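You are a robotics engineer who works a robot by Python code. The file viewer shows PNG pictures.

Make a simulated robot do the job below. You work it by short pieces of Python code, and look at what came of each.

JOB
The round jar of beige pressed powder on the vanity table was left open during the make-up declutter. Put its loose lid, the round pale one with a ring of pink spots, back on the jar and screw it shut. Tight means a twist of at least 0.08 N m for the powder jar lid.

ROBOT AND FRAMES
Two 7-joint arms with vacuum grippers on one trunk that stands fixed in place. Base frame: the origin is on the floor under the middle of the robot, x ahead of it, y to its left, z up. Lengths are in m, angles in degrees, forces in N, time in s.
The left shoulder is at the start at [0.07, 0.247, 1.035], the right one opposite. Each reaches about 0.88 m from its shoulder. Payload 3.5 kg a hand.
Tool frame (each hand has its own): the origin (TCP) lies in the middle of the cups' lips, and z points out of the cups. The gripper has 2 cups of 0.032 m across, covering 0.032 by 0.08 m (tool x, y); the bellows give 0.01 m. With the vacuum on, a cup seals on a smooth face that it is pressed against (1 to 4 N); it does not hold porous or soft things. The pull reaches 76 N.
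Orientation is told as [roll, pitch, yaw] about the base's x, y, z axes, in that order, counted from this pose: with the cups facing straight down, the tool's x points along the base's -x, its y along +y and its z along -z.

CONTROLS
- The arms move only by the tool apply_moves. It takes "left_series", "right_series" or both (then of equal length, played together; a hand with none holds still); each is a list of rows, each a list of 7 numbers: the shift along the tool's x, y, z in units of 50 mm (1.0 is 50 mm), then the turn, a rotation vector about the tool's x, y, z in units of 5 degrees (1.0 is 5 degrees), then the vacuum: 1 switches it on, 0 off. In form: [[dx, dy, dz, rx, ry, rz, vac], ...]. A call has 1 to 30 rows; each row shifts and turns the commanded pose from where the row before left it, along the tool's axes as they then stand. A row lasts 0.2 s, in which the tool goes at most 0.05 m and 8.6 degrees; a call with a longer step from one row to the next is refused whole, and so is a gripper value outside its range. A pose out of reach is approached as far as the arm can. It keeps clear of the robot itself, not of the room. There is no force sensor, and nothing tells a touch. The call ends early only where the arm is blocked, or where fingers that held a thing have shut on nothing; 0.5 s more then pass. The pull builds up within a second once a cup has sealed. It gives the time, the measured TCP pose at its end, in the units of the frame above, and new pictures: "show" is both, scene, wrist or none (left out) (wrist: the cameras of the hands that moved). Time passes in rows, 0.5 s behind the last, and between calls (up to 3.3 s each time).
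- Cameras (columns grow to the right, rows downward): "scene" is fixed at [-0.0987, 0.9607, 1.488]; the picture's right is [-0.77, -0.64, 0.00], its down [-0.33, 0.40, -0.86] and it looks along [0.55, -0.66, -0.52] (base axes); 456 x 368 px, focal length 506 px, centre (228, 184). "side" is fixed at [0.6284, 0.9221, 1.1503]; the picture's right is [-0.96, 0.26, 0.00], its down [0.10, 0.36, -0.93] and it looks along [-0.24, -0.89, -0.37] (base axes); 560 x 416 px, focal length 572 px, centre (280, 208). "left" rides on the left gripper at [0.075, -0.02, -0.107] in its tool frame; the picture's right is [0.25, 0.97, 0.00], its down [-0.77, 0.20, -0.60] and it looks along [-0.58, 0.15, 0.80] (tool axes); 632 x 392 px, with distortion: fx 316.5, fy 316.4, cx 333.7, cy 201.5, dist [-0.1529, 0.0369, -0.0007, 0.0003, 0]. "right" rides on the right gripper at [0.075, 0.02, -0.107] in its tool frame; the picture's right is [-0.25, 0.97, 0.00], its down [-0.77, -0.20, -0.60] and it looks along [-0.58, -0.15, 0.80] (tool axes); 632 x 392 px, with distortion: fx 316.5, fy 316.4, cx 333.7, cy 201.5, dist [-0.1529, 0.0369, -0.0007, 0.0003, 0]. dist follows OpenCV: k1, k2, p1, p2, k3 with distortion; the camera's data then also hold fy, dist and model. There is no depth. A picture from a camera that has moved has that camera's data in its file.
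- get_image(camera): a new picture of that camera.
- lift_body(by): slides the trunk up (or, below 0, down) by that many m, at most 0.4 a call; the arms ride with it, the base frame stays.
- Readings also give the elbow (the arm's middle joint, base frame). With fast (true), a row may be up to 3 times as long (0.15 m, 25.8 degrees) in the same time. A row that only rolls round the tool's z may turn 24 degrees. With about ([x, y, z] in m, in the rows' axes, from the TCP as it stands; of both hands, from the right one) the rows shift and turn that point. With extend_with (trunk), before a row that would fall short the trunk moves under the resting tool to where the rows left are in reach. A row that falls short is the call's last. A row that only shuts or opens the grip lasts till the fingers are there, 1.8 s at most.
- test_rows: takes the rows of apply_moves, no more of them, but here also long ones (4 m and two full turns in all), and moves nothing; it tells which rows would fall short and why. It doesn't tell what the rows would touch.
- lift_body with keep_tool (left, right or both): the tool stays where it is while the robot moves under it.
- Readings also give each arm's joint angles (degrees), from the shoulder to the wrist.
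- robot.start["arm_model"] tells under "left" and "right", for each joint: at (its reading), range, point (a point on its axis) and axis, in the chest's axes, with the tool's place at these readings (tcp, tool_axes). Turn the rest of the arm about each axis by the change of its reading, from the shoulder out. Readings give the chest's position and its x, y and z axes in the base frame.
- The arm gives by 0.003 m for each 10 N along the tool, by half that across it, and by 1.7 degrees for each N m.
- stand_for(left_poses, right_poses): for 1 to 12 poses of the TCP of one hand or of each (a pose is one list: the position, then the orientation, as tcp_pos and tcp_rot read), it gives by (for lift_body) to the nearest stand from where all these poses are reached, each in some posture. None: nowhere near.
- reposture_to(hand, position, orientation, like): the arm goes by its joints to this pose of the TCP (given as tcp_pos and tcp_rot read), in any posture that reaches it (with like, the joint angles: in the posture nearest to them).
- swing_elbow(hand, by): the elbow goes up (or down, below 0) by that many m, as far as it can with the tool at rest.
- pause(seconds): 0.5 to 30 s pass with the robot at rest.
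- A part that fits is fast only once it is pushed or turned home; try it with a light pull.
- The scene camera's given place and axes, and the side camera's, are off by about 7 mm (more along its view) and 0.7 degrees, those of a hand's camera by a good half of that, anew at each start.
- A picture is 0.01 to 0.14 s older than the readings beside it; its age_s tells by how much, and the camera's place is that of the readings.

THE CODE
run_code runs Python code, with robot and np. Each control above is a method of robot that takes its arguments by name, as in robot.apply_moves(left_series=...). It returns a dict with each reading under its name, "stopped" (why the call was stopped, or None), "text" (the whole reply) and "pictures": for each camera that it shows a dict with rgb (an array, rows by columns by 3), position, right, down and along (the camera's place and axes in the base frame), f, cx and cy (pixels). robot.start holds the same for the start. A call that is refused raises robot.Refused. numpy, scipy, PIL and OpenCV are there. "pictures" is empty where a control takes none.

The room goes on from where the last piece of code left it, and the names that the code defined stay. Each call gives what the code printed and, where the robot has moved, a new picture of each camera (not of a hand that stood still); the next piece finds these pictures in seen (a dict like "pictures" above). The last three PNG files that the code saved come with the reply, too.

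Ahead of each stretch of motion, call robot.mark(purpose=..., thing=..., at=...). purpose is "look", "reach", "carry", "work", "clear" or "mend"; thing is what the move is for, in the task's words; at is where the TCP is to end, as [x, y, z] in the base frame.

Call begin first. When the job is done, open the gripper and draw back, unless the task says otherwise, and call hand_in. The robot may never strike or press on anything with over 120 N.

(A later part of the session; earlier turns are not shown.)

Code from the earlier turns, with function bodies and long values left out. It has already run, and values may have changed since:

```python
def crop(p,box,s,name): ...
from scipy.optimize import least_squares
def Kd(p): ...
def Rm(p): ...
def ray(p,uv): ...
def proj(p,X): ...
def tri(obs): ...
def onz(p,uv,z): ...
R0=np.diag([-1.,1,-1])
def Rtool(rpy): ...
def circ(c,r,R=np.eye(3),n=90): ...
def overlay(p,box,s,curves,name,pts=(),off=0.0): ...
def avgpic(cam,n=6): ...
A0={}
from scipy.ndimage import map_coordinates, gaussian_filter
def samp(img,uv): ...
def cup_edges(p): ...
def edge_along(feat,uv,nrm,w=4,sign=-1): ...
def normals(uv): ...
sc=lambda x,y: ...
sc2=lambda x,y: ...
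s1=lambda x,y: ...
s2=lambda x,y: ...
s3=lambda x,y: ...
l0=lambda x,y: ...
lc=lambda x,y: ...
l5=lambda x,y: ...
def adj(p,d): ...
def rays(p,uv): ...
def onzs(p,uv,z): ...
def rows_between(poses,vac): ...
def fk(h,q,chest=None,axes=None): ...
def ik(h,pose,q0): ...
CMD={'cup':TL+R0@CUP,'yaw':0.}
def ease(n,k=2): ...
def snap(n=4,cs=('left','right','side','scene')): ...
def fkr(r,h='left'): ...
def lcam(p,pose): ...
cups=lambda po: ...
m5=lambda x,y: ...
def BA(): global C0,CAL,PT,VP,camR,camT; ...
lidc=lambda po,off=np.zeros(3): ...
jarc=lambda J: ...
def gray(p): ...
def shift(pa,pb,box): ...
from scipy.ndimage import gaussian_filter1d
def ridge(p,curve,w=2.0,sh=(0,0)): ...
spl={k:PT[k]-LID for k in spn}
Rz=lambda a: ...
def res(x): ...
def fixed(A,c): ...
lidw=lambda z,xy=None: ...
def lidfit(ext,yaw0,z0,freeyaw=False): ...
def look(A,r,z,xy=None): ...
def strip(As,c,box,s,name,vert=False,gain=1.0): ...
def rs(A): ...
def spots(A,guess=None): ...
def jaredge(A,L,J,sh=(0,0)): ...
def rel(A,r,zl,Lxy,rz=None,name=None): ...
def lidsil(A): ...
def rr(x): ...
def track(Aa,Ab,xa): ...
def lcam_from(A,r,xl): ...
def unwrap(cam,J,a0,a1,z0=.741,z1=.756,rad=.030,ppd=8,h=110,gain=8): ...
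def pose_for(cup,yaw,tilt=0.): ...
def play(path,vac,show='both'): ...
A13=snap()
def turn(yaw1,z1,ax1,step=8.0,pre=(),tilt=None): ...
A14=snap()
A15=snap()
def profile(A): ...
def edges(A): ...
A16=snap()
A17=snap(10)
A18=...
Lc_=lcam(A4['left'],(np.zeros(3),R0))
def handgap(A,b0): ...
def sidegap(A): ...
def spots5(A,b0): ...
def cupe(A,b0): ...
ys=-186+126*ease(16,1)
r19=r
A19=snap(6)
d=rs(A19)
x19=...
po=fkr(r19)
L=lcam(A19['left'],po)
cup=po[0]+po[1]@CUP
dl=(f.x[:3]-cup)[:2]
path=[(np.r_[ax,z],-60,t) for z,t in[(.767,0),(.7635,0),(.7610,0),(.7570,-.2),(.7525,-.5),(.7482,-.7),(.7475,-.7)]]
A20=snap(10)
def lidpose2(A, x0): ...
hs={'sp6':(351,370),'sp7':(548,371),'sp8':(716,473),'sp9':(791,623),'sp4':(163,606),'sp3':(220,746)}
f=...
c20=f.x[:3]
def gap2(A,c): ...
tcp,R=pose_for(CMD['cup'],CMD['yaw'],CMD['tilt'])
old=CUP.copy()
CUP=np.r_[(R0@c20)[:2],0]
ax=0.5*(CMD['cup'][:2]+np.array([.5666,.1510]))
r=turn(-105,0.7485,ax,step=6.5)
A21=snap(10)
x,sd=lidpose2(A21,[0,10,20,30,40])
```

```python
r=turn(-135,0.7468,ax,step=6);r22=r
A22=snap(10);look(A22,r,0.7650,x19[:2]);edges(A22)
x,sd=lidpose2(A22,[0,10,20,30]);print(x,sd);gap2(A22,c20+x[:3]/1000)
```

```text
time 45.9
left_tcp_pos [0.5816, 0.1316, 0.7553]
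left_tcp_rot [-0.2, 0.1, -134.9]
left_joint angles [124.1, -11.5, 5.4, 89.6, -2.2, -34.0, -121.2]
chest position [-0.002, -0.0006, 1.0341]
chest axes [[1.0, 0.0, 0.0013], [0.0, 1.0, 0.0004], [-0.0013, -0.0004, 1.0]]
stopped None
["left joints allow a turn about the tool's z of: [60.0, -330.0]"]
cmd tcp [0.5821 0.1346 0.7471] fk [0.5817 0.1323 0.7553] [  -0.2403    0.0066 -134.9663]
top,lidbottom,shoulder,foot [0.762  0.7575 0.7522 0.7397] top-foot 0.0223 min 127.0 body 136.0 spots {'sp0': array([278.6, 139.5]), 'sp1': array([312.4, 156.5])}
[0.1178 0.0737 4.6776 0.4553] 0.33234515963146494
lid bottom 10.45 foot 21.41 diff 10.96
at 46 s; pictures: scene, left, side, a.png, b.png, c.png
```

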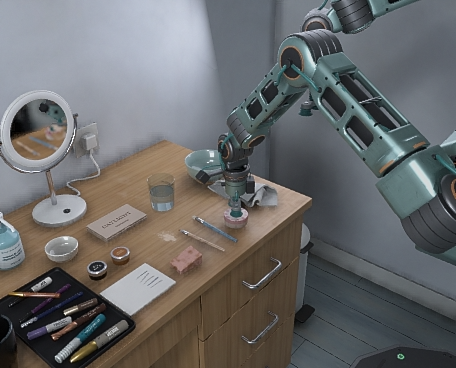

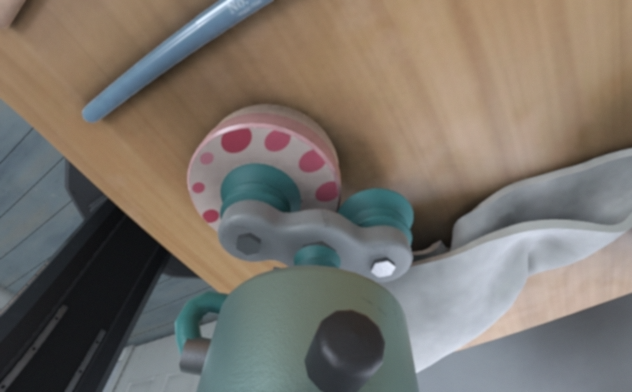

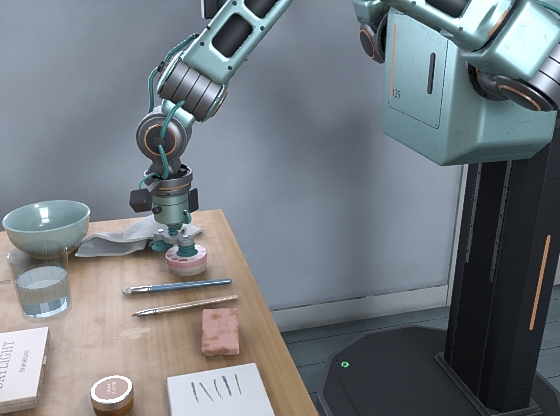

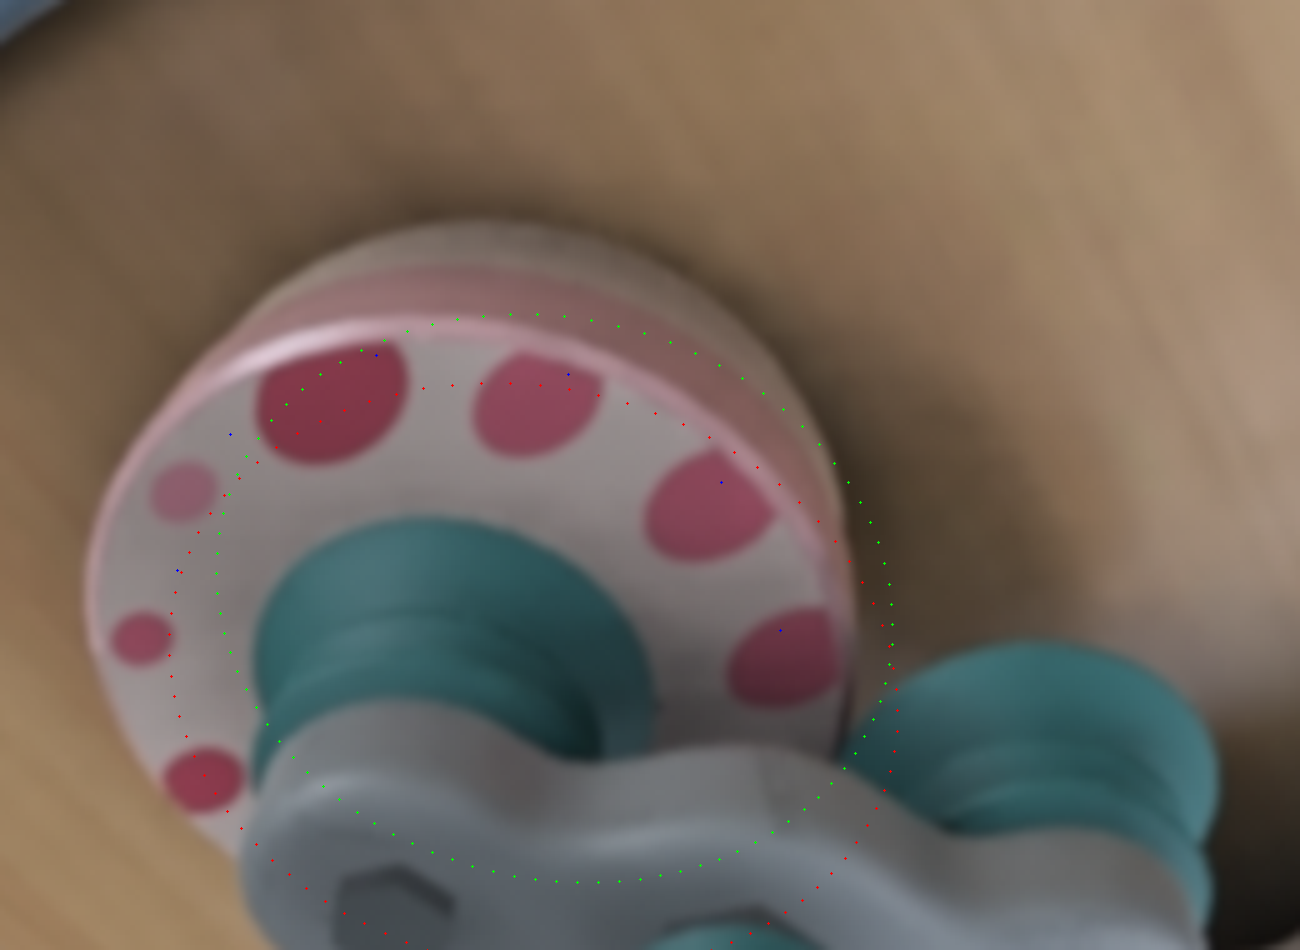

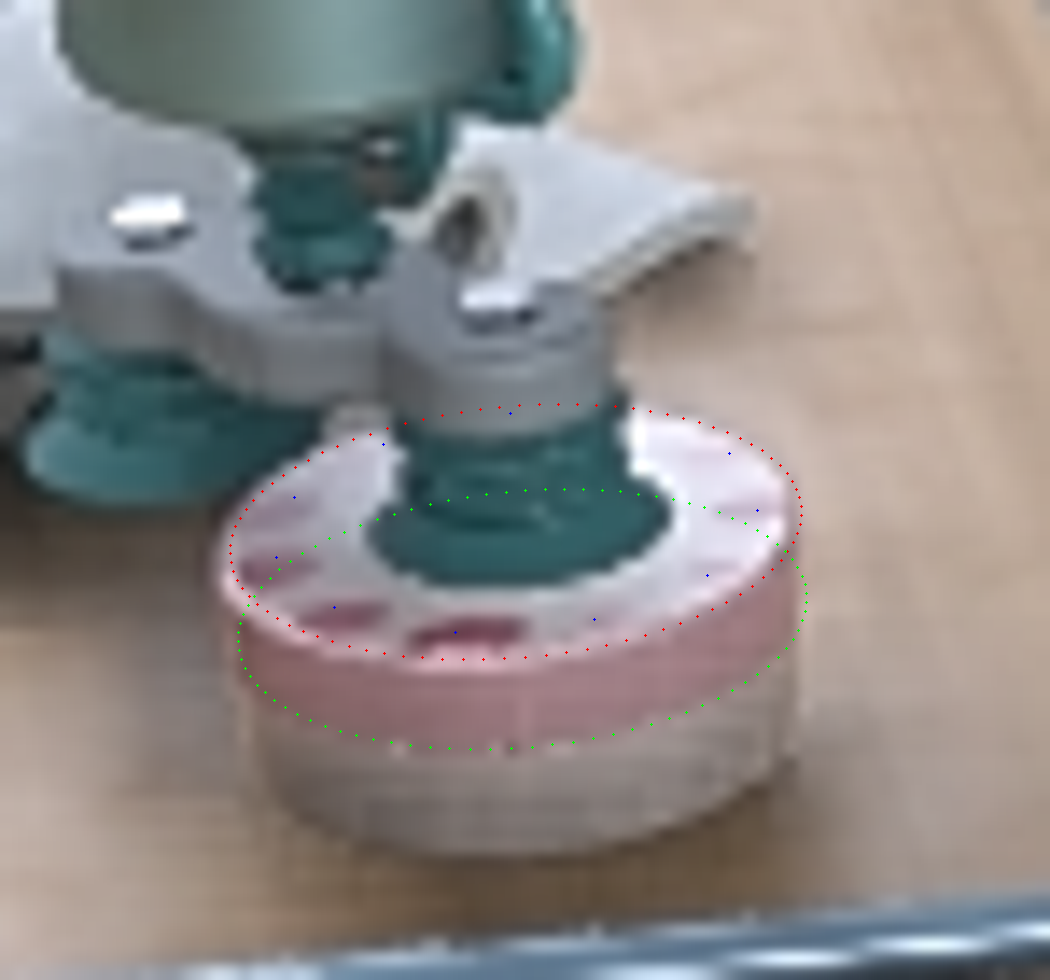

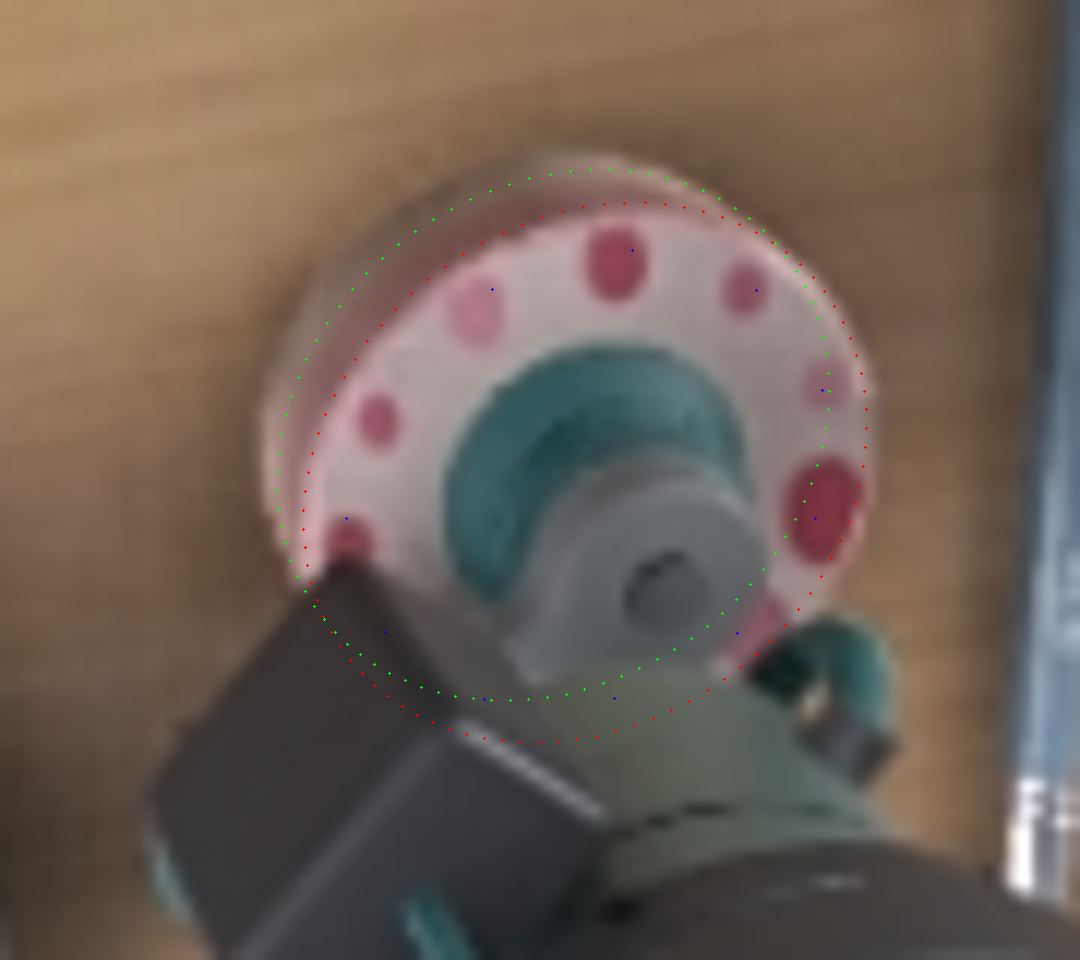

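```python
r=turn(-185,0.7465,ax,step=6.5);r23=r
A23=snap(10);edges(A23)
x,sd=lidpose2(A23,[0,10,20,30]);print(x,sd);gap2(A23,c20+x[:3]/1000)
print('first grip, same measure')
for A,b in((A13,1.44),(A14,2.17),(A15,3.5),(A16,4.35),(A17,8.25),(A18,9.99)): gap2(A,R0@np.array([-.0009,-.0244,-.001])+[0,0,b/1000])
def side2(A,xy):
    cam=fixed(A,'side');a=np.radians(np.arange(60,126,1.5));z=np.arange(.772,.733,-.00005);aa,zz=np.meshgrid(a,z)
    uv=proj(cam,np.c_[xy[0]+.0306*np.cos(aa.ravel()),xy[1]+.0306*np.sin(aa.ravel()),zz.ravel()])
    pr=np.stack([map_coordinates(np.asarray(cam['rgb'],float)[...,c],[uv[:,1]-.5,uv[:,0]-.5],order=3).reshape(aa.shape).mean(1) for c in range(3)],1)
    g=gaussian_filter1d(pr[:,1],10,order=1);o=[]
    for lo,hi,sg in((.761,.768,-1),(.751,.7555,1),(.737,.743,-1)):
        m=(z>lo)&(z<hi);o.append(z[m][(g[m]*sg).argmax()]*1000)
    print('side top %.2f seam %.2f foot %.2f  top-foot %.2f seam-foot %.2f'%(*o,o[0]-o[2],o[1]-o[2]))
for A,xy in((A13,(.5666,.148)),(A14,(.5664,.148)),(A16,(.5652,.148)),(A17,(.5664,.1485)),(A18,(.5664,.148)),(A19,(.566,.1507)),(A20,(.566,.1507)),(A21,(.5666,.151)),(A22,(.567,.1507)),(A23,(.567,.1507))): side2(A,xy)
strip([A18,A23],'side',(160,235,214,282),12,'a.png')
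strip([A18,A23],'left',(175,90,350,200),4,'b.png')
```

```text
time 47.9
left_tcp_pos [0.563, 0.1265, 0.754]
left_tcp_rot [-0.4, 0.0, 175.4]
left_joint angles [126.0, -18.3, -2.0, 93.7, -13.9, -30.4, -163.6]
chest position [-0.0018, -0.0008, 1.0343]
chest axes [[1.0, -0.0001, 0.0011], [0.0001, 1.0, 0.0006], [-0.0011, -0.0006, 1.0]]
stopped None
["left joints allow a turn about the tool's z of: [10.0, -360.0]"]
cmd tcp [0.5632 0.1287 0.7468] fk [0.5631 0.1262 0.7541] [ -0.3669   0.0992 175.4447]
top,lidbottom,shoulder,foot [0.762  0.7576 0.7521 0.7397] top-foot 0.0223 min 127.0 body 137.0 spots {'sp0': array([282.5, 133.4]), 'sp1': array([312.8, 158.9])}
[0.0126 0.0165 6.3038 0.3244] 0.2911821898178218
lid bottom 10.40 foot 21.50 diff 11.10
first grip, same measure
lid bottom 11.27 foot 24.29 diff 13.02
lid bottom 10.94 foot 23.56 diff 12.61
lid bottom 11.04 foot 23.12 diff 12.08
lid bottom 11.16 foot 22.64 diff 11.48
lid bottom 11.08 foot 22.39 diff 11.31
lid bottom 10.90 foot 22.02 diff 11.11
side top 765.90 seam 753.10 foot 740.95  top-foot 24.95 seam-foot 12.15
side top 764.80 seam 753.10 foot 741.15  top-foot 23.65 seam-foot 11.95
side top 763.15 seam 753.20 foot 741.00  top-foot 22.15 seam-foot 12.20
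side top 763.15 seam 753.20 foot 740.80  top-foot 22.35 seam-foot 12.40
side top 763.30 seam 753.50 foot 741.00  top-foot 22.30 seam-foot 12.50
side top 763.00 seam 753.95 foot 741.00  top-foot 22.00 seam-foot 12.95
side top 763.10 seam 753.05 foot 740.80  top-foot 22.30 seam-foot 12.25
side top 762.75 seam 752.90 foot 740.55  top-foot 22.20 seam-foot 12.35
side top 762.95 seam 753.60 foot 741.10  top-foot 21.85 seam-foot 12.50
side top 763.40 seam 753.50 foot 741.15  top-foot 22.25 seam-foot 12.35
at 48 s; pictures: scene, left, side, a.png, b.png
```

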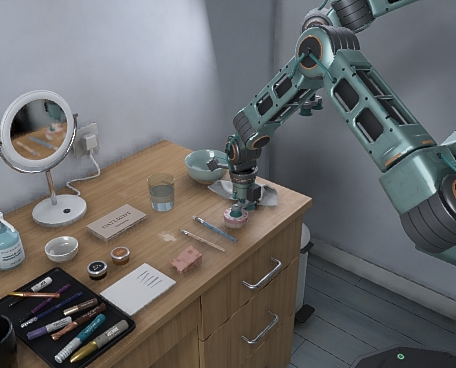

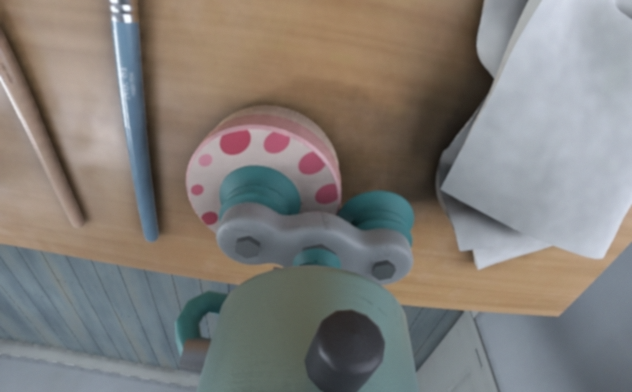

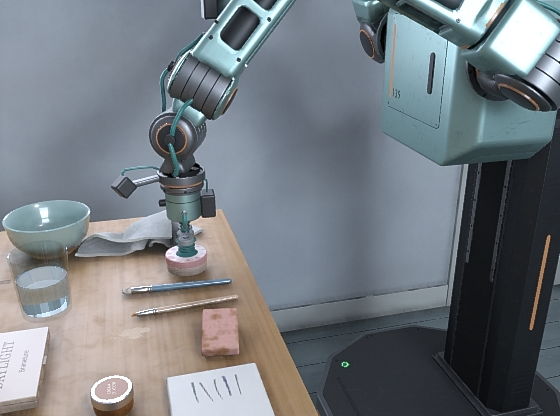

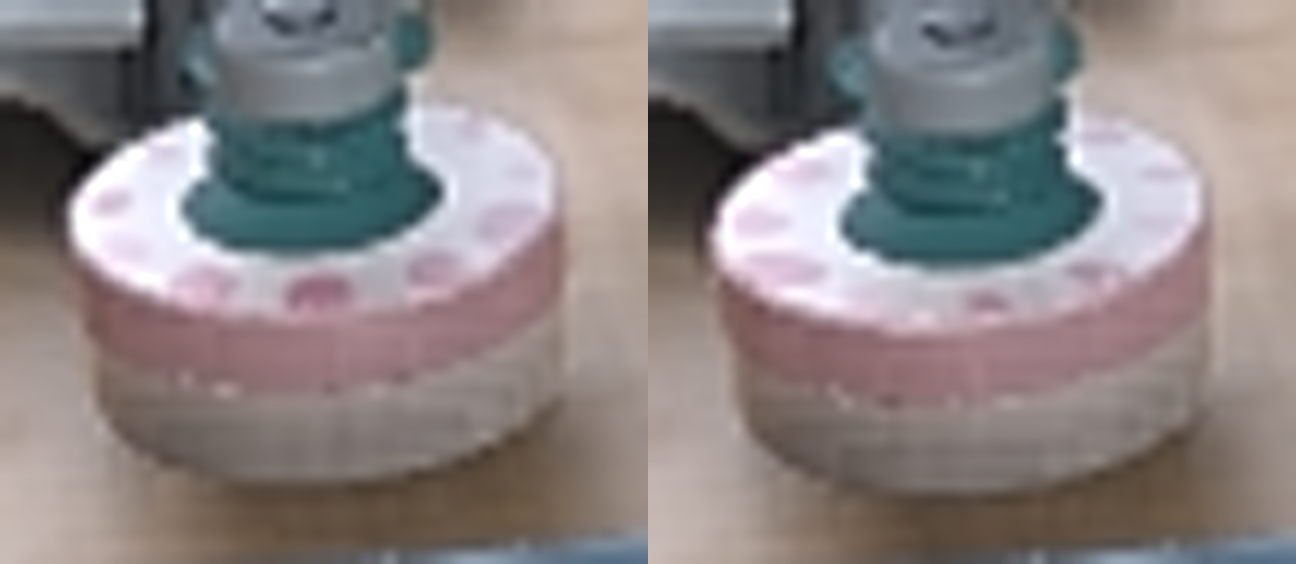

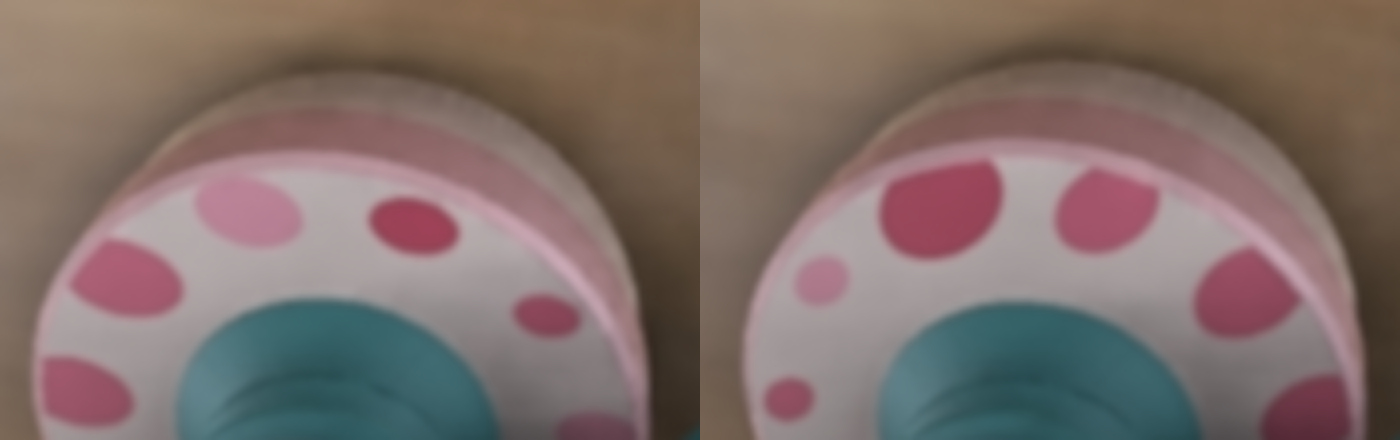

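```python
path=[(np.r_[ax,z],-185,t) for z,t in[(.7505,-.4),(.755,0),(.760,0)]]
robot.mark(purpose='work',thing='powder jar lid',at=pose_for(*path[-1])[0].tolist())
r=play(path,1);r24=r
A24=snap(6)
x,sd=lidpose2(A24,[0]);print(x,sd);gap2(A24,c20+x[:3]/1000)
strip([A23,A24],'side',(160,228,214,282),12,'a.png')
strip([A23,A24],'scene',(218,195,258,235),15,'b.png')
```

```text
time 48.7
left_tcp_pos [0.5616, 0.1269, 0.7601]
left_tcp_rot [-1.1, 0.2, 175.0]
left_joint angles [127.1, -19.0, -2.0, 94.4, -13.9, -30.7, -163.7]
chest position [-0.0001, -0.0006, 1.034]
chest axes [[1.0, 0.0001, 0.0001], [-0.0001, 1.0, 0.0002], [-0.0001, -0.0002, 1.0]]
stopped None
["left joints allow a turn about the tool's z of: [0.0, -360.0]"]
cmd tcp [0.5632 0.1286 0.76  ] fk [0.5625 0.1258 0.7594] [ -1.0407   0.1415 174.9492]
[0.0352 0.0445 5.8846 0.4571] 0.2961692184507449
lid bottom 10.36 foot 21.64 diff 11.28
at 49 s; pictures: scene, left, side, a.png, b.png
```

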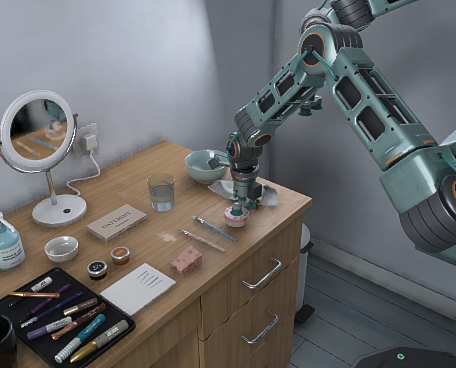

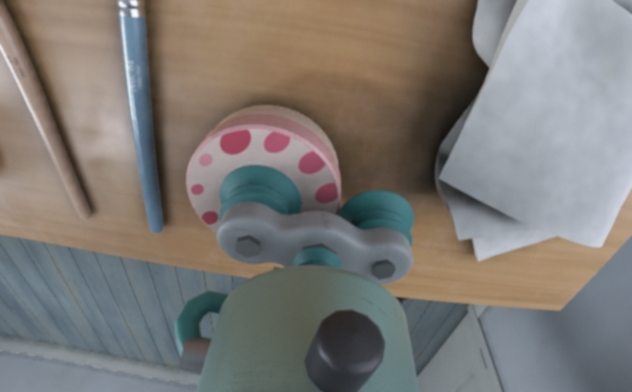

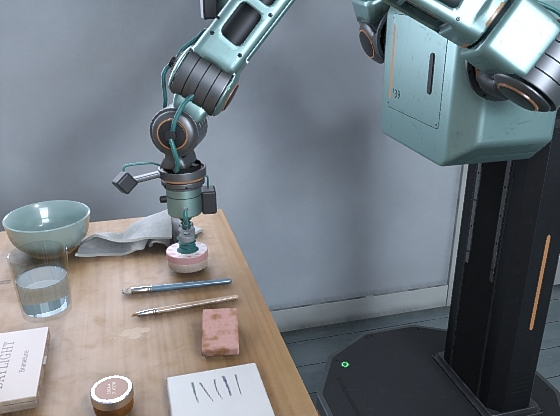

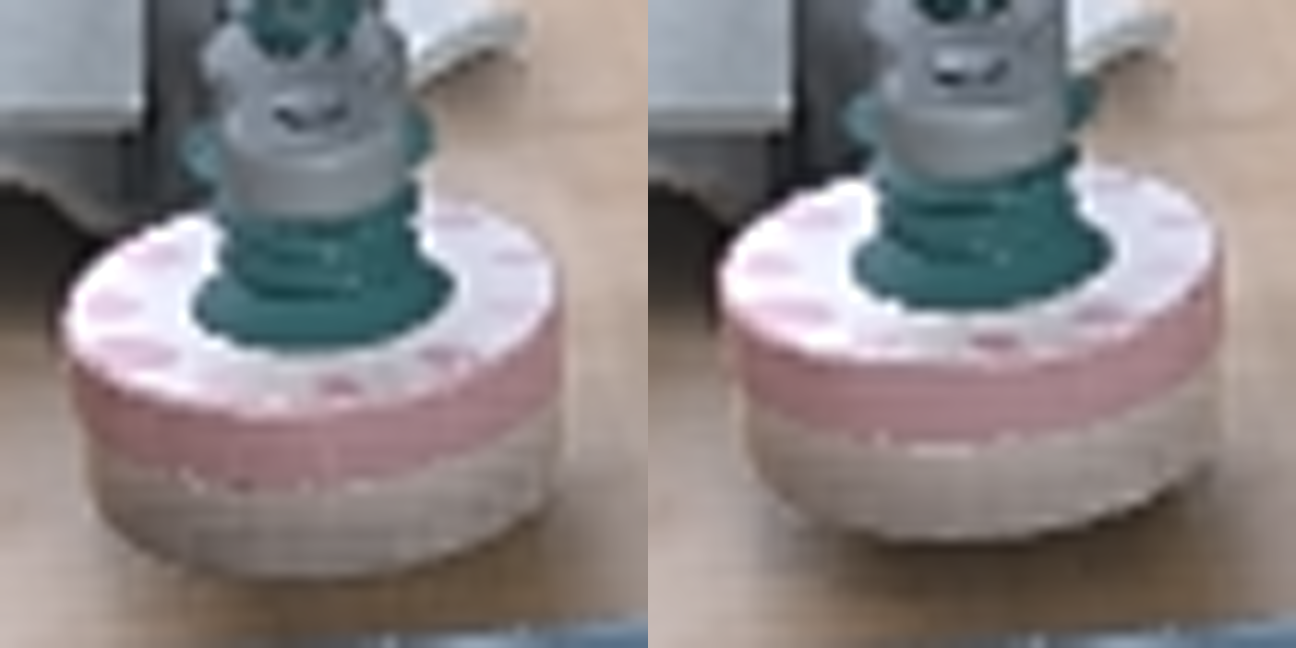

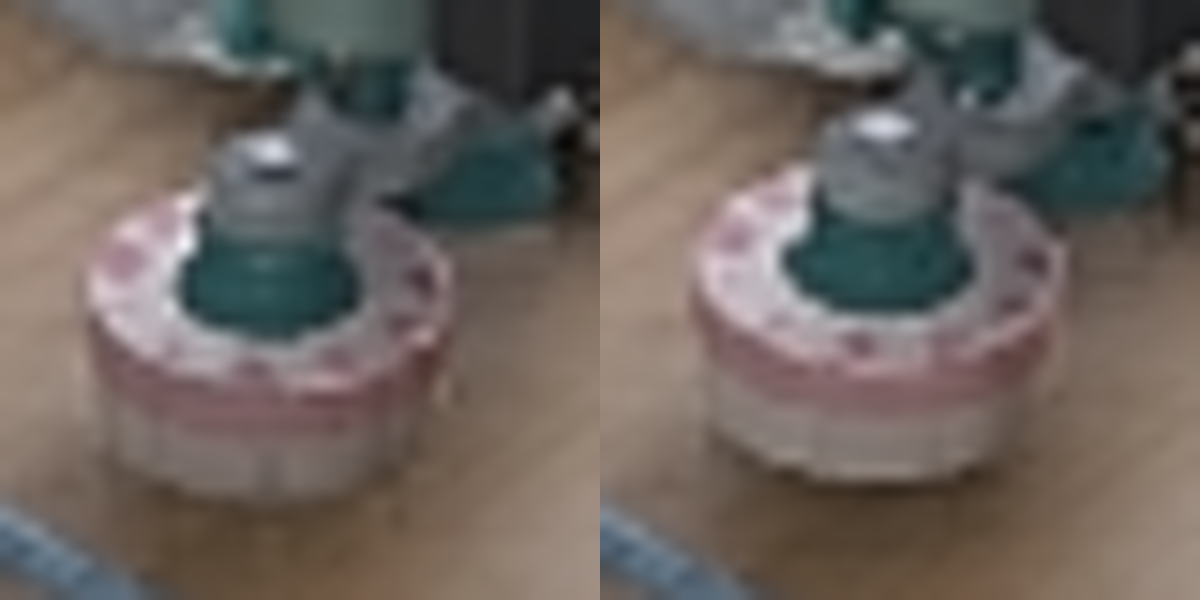

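```python
path=[(np.r_[ax,z],-185,t) for z,t in[(.7560,-.4),(.7533,-.6)]]
robot.mark(purpose='carry',thing='powder jar',at=pose_for(*path[-1])[0].tolist())
r=play(path,1,show='none')
path=[(np.r_[ax,z],-185,-.6) for z in(.7533,.7545,.760,.772,.792)]+[(np.r_[ax+d,z],-185,0) for d,z in[([-.002,.008],.820),([-.008,.028],.850),([-.016,.055],.875),([-.022,.078],.888),([-.025,.088],.892)]]
ps=[pose_for(CMD['cup'],CMD['yaw'],CMD['tilt'])]+[pose_for(*q) for q in path]
t=robot.test_rows(left_series=rows_between(ps,0))['text'];print(t)
if 'every row' in t:
    robot.mark(purpose='clear',thing='powder jar lid',at=ps[-1][0].tolist())
    r=play(path,0)
    A25=snap(4)
    strip([A0,A25],'side',(0,190,300,416),2,'a.png')
    strip([A0,A25],'side',(150,228,222,290),9,'b.png')
    strip([A0,A25],'scene',(0,130,320,368),2,'c.png')
```

```text
time 49.4
left_tcp_pos [0.5619, 0.1254, 0.7567]
left_tcp_rot [-0.7, 0.1, 175.0]
left_joint angles [126.5, -18.8, -2.1, 94.2, -14.1, -30.3, -163.8]
chest position [-0.0001, -0.0005, 1.0342]
chest axes [[1.0, 0.0, 0.0002], [0.0, 1.0, 0.0001], [-0.0002, -0.0001, 1.0]]
stopped None
["left joints allow a turn about the tool's z of: [0.0, -360.0]"]
cmd tcp [0.5632 0.1286 0.7535] fk [0.5626 0.1256 0.7555] [ -0.6339   0.1116 174.9097]
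every row is in reach
time 52.3
left_tcp_pos [0.5378, 0.2148, 0.8919]
left_tcp_rot [0.1, 0.2, 175.0]
left_joint angles [145.3, -12.4, -10.1, 104.4, -21.1, -40.0, -172.4]
chest position [0.0001, -0.0005, 1.0335]
chest axes [[1.0, 0.0, -0.0001], [0.0, 1.0, 0.0001], [0.0001, -0.0001, 1.0]]
stopped None
["left joints allow a turn about the tool's z of: [0.0, -360.0]"]
cmd tcp [0.5382 0.2166 0.892 ] fk [0.538  0.2144 0.8924] [  0.0897   0.2332 175.028 ]
at 52 s; pictures: scene, left, side, a.png, b.png, c.png
```

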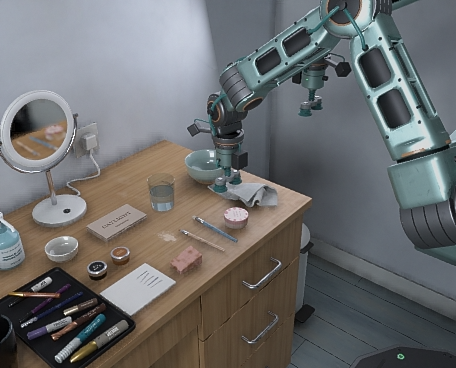

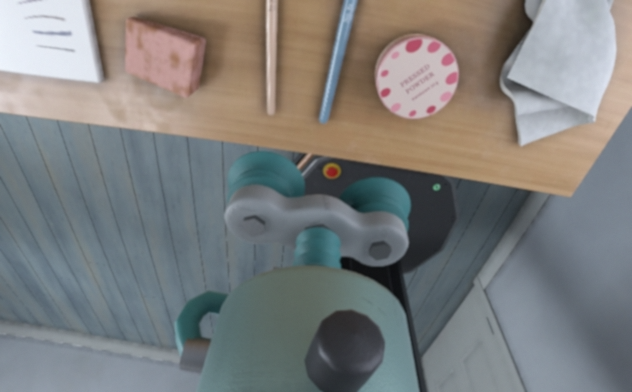

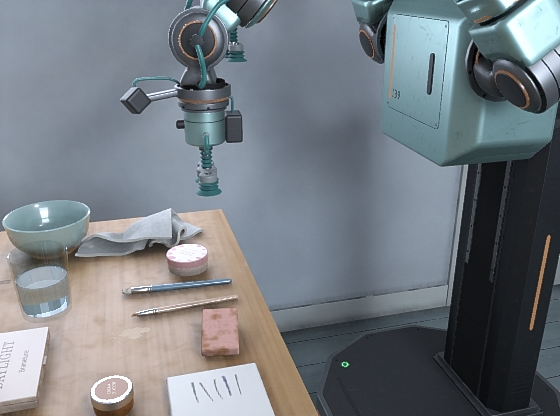

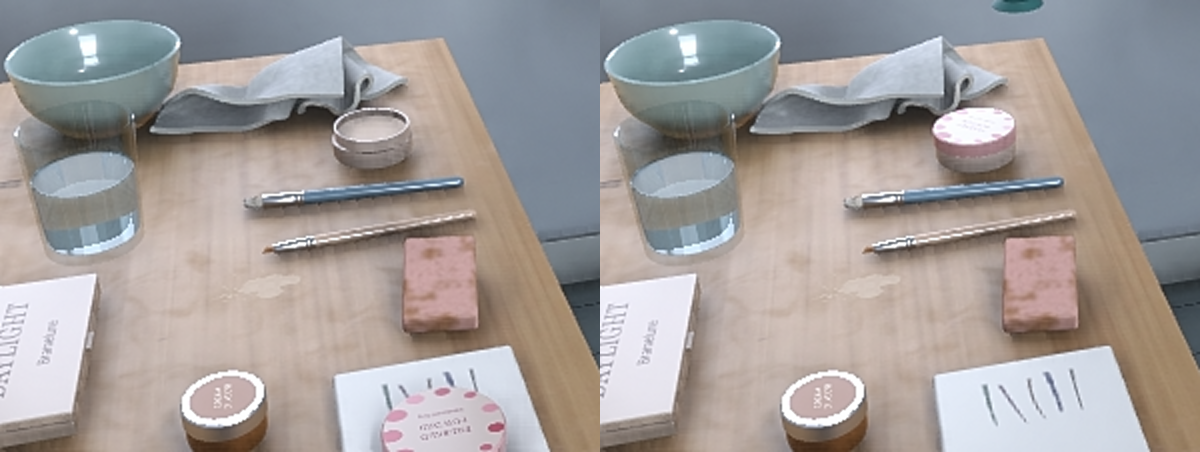

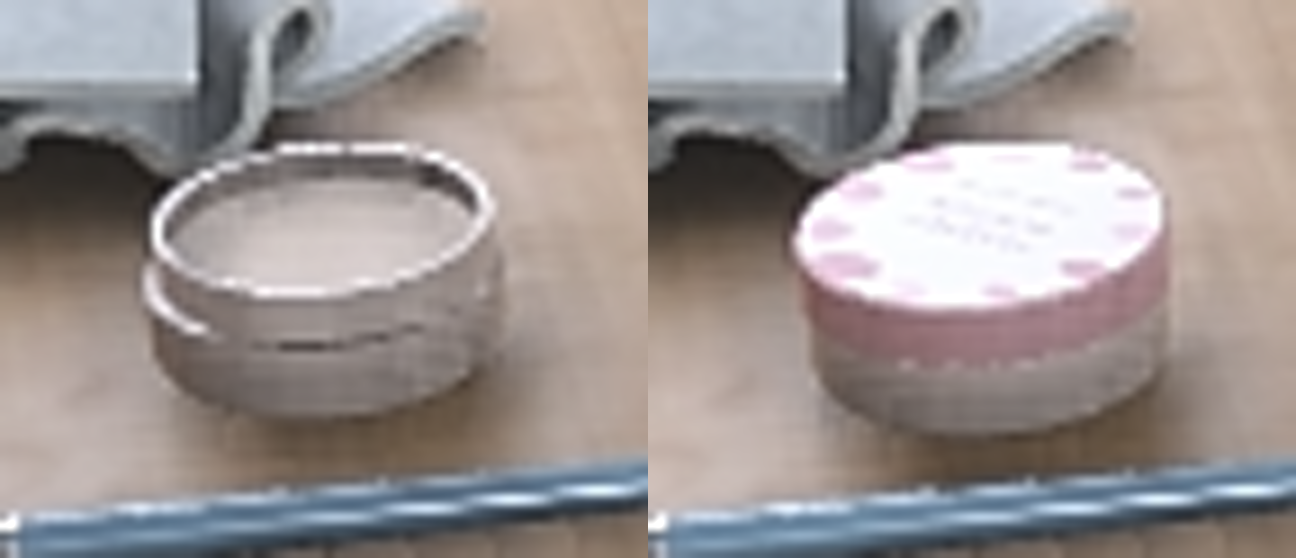

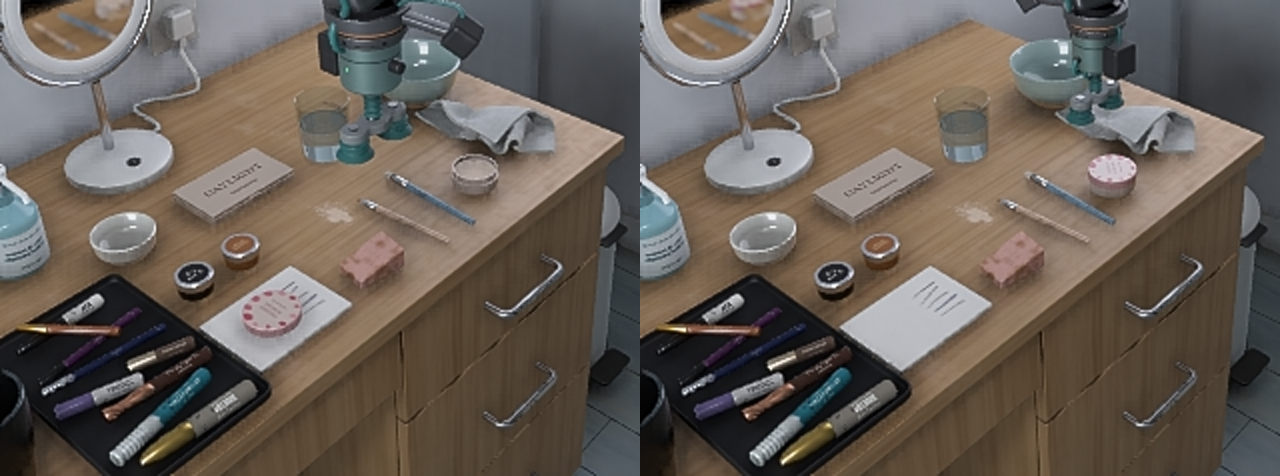

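Request:
hand_in()

```text
Handed in.
```

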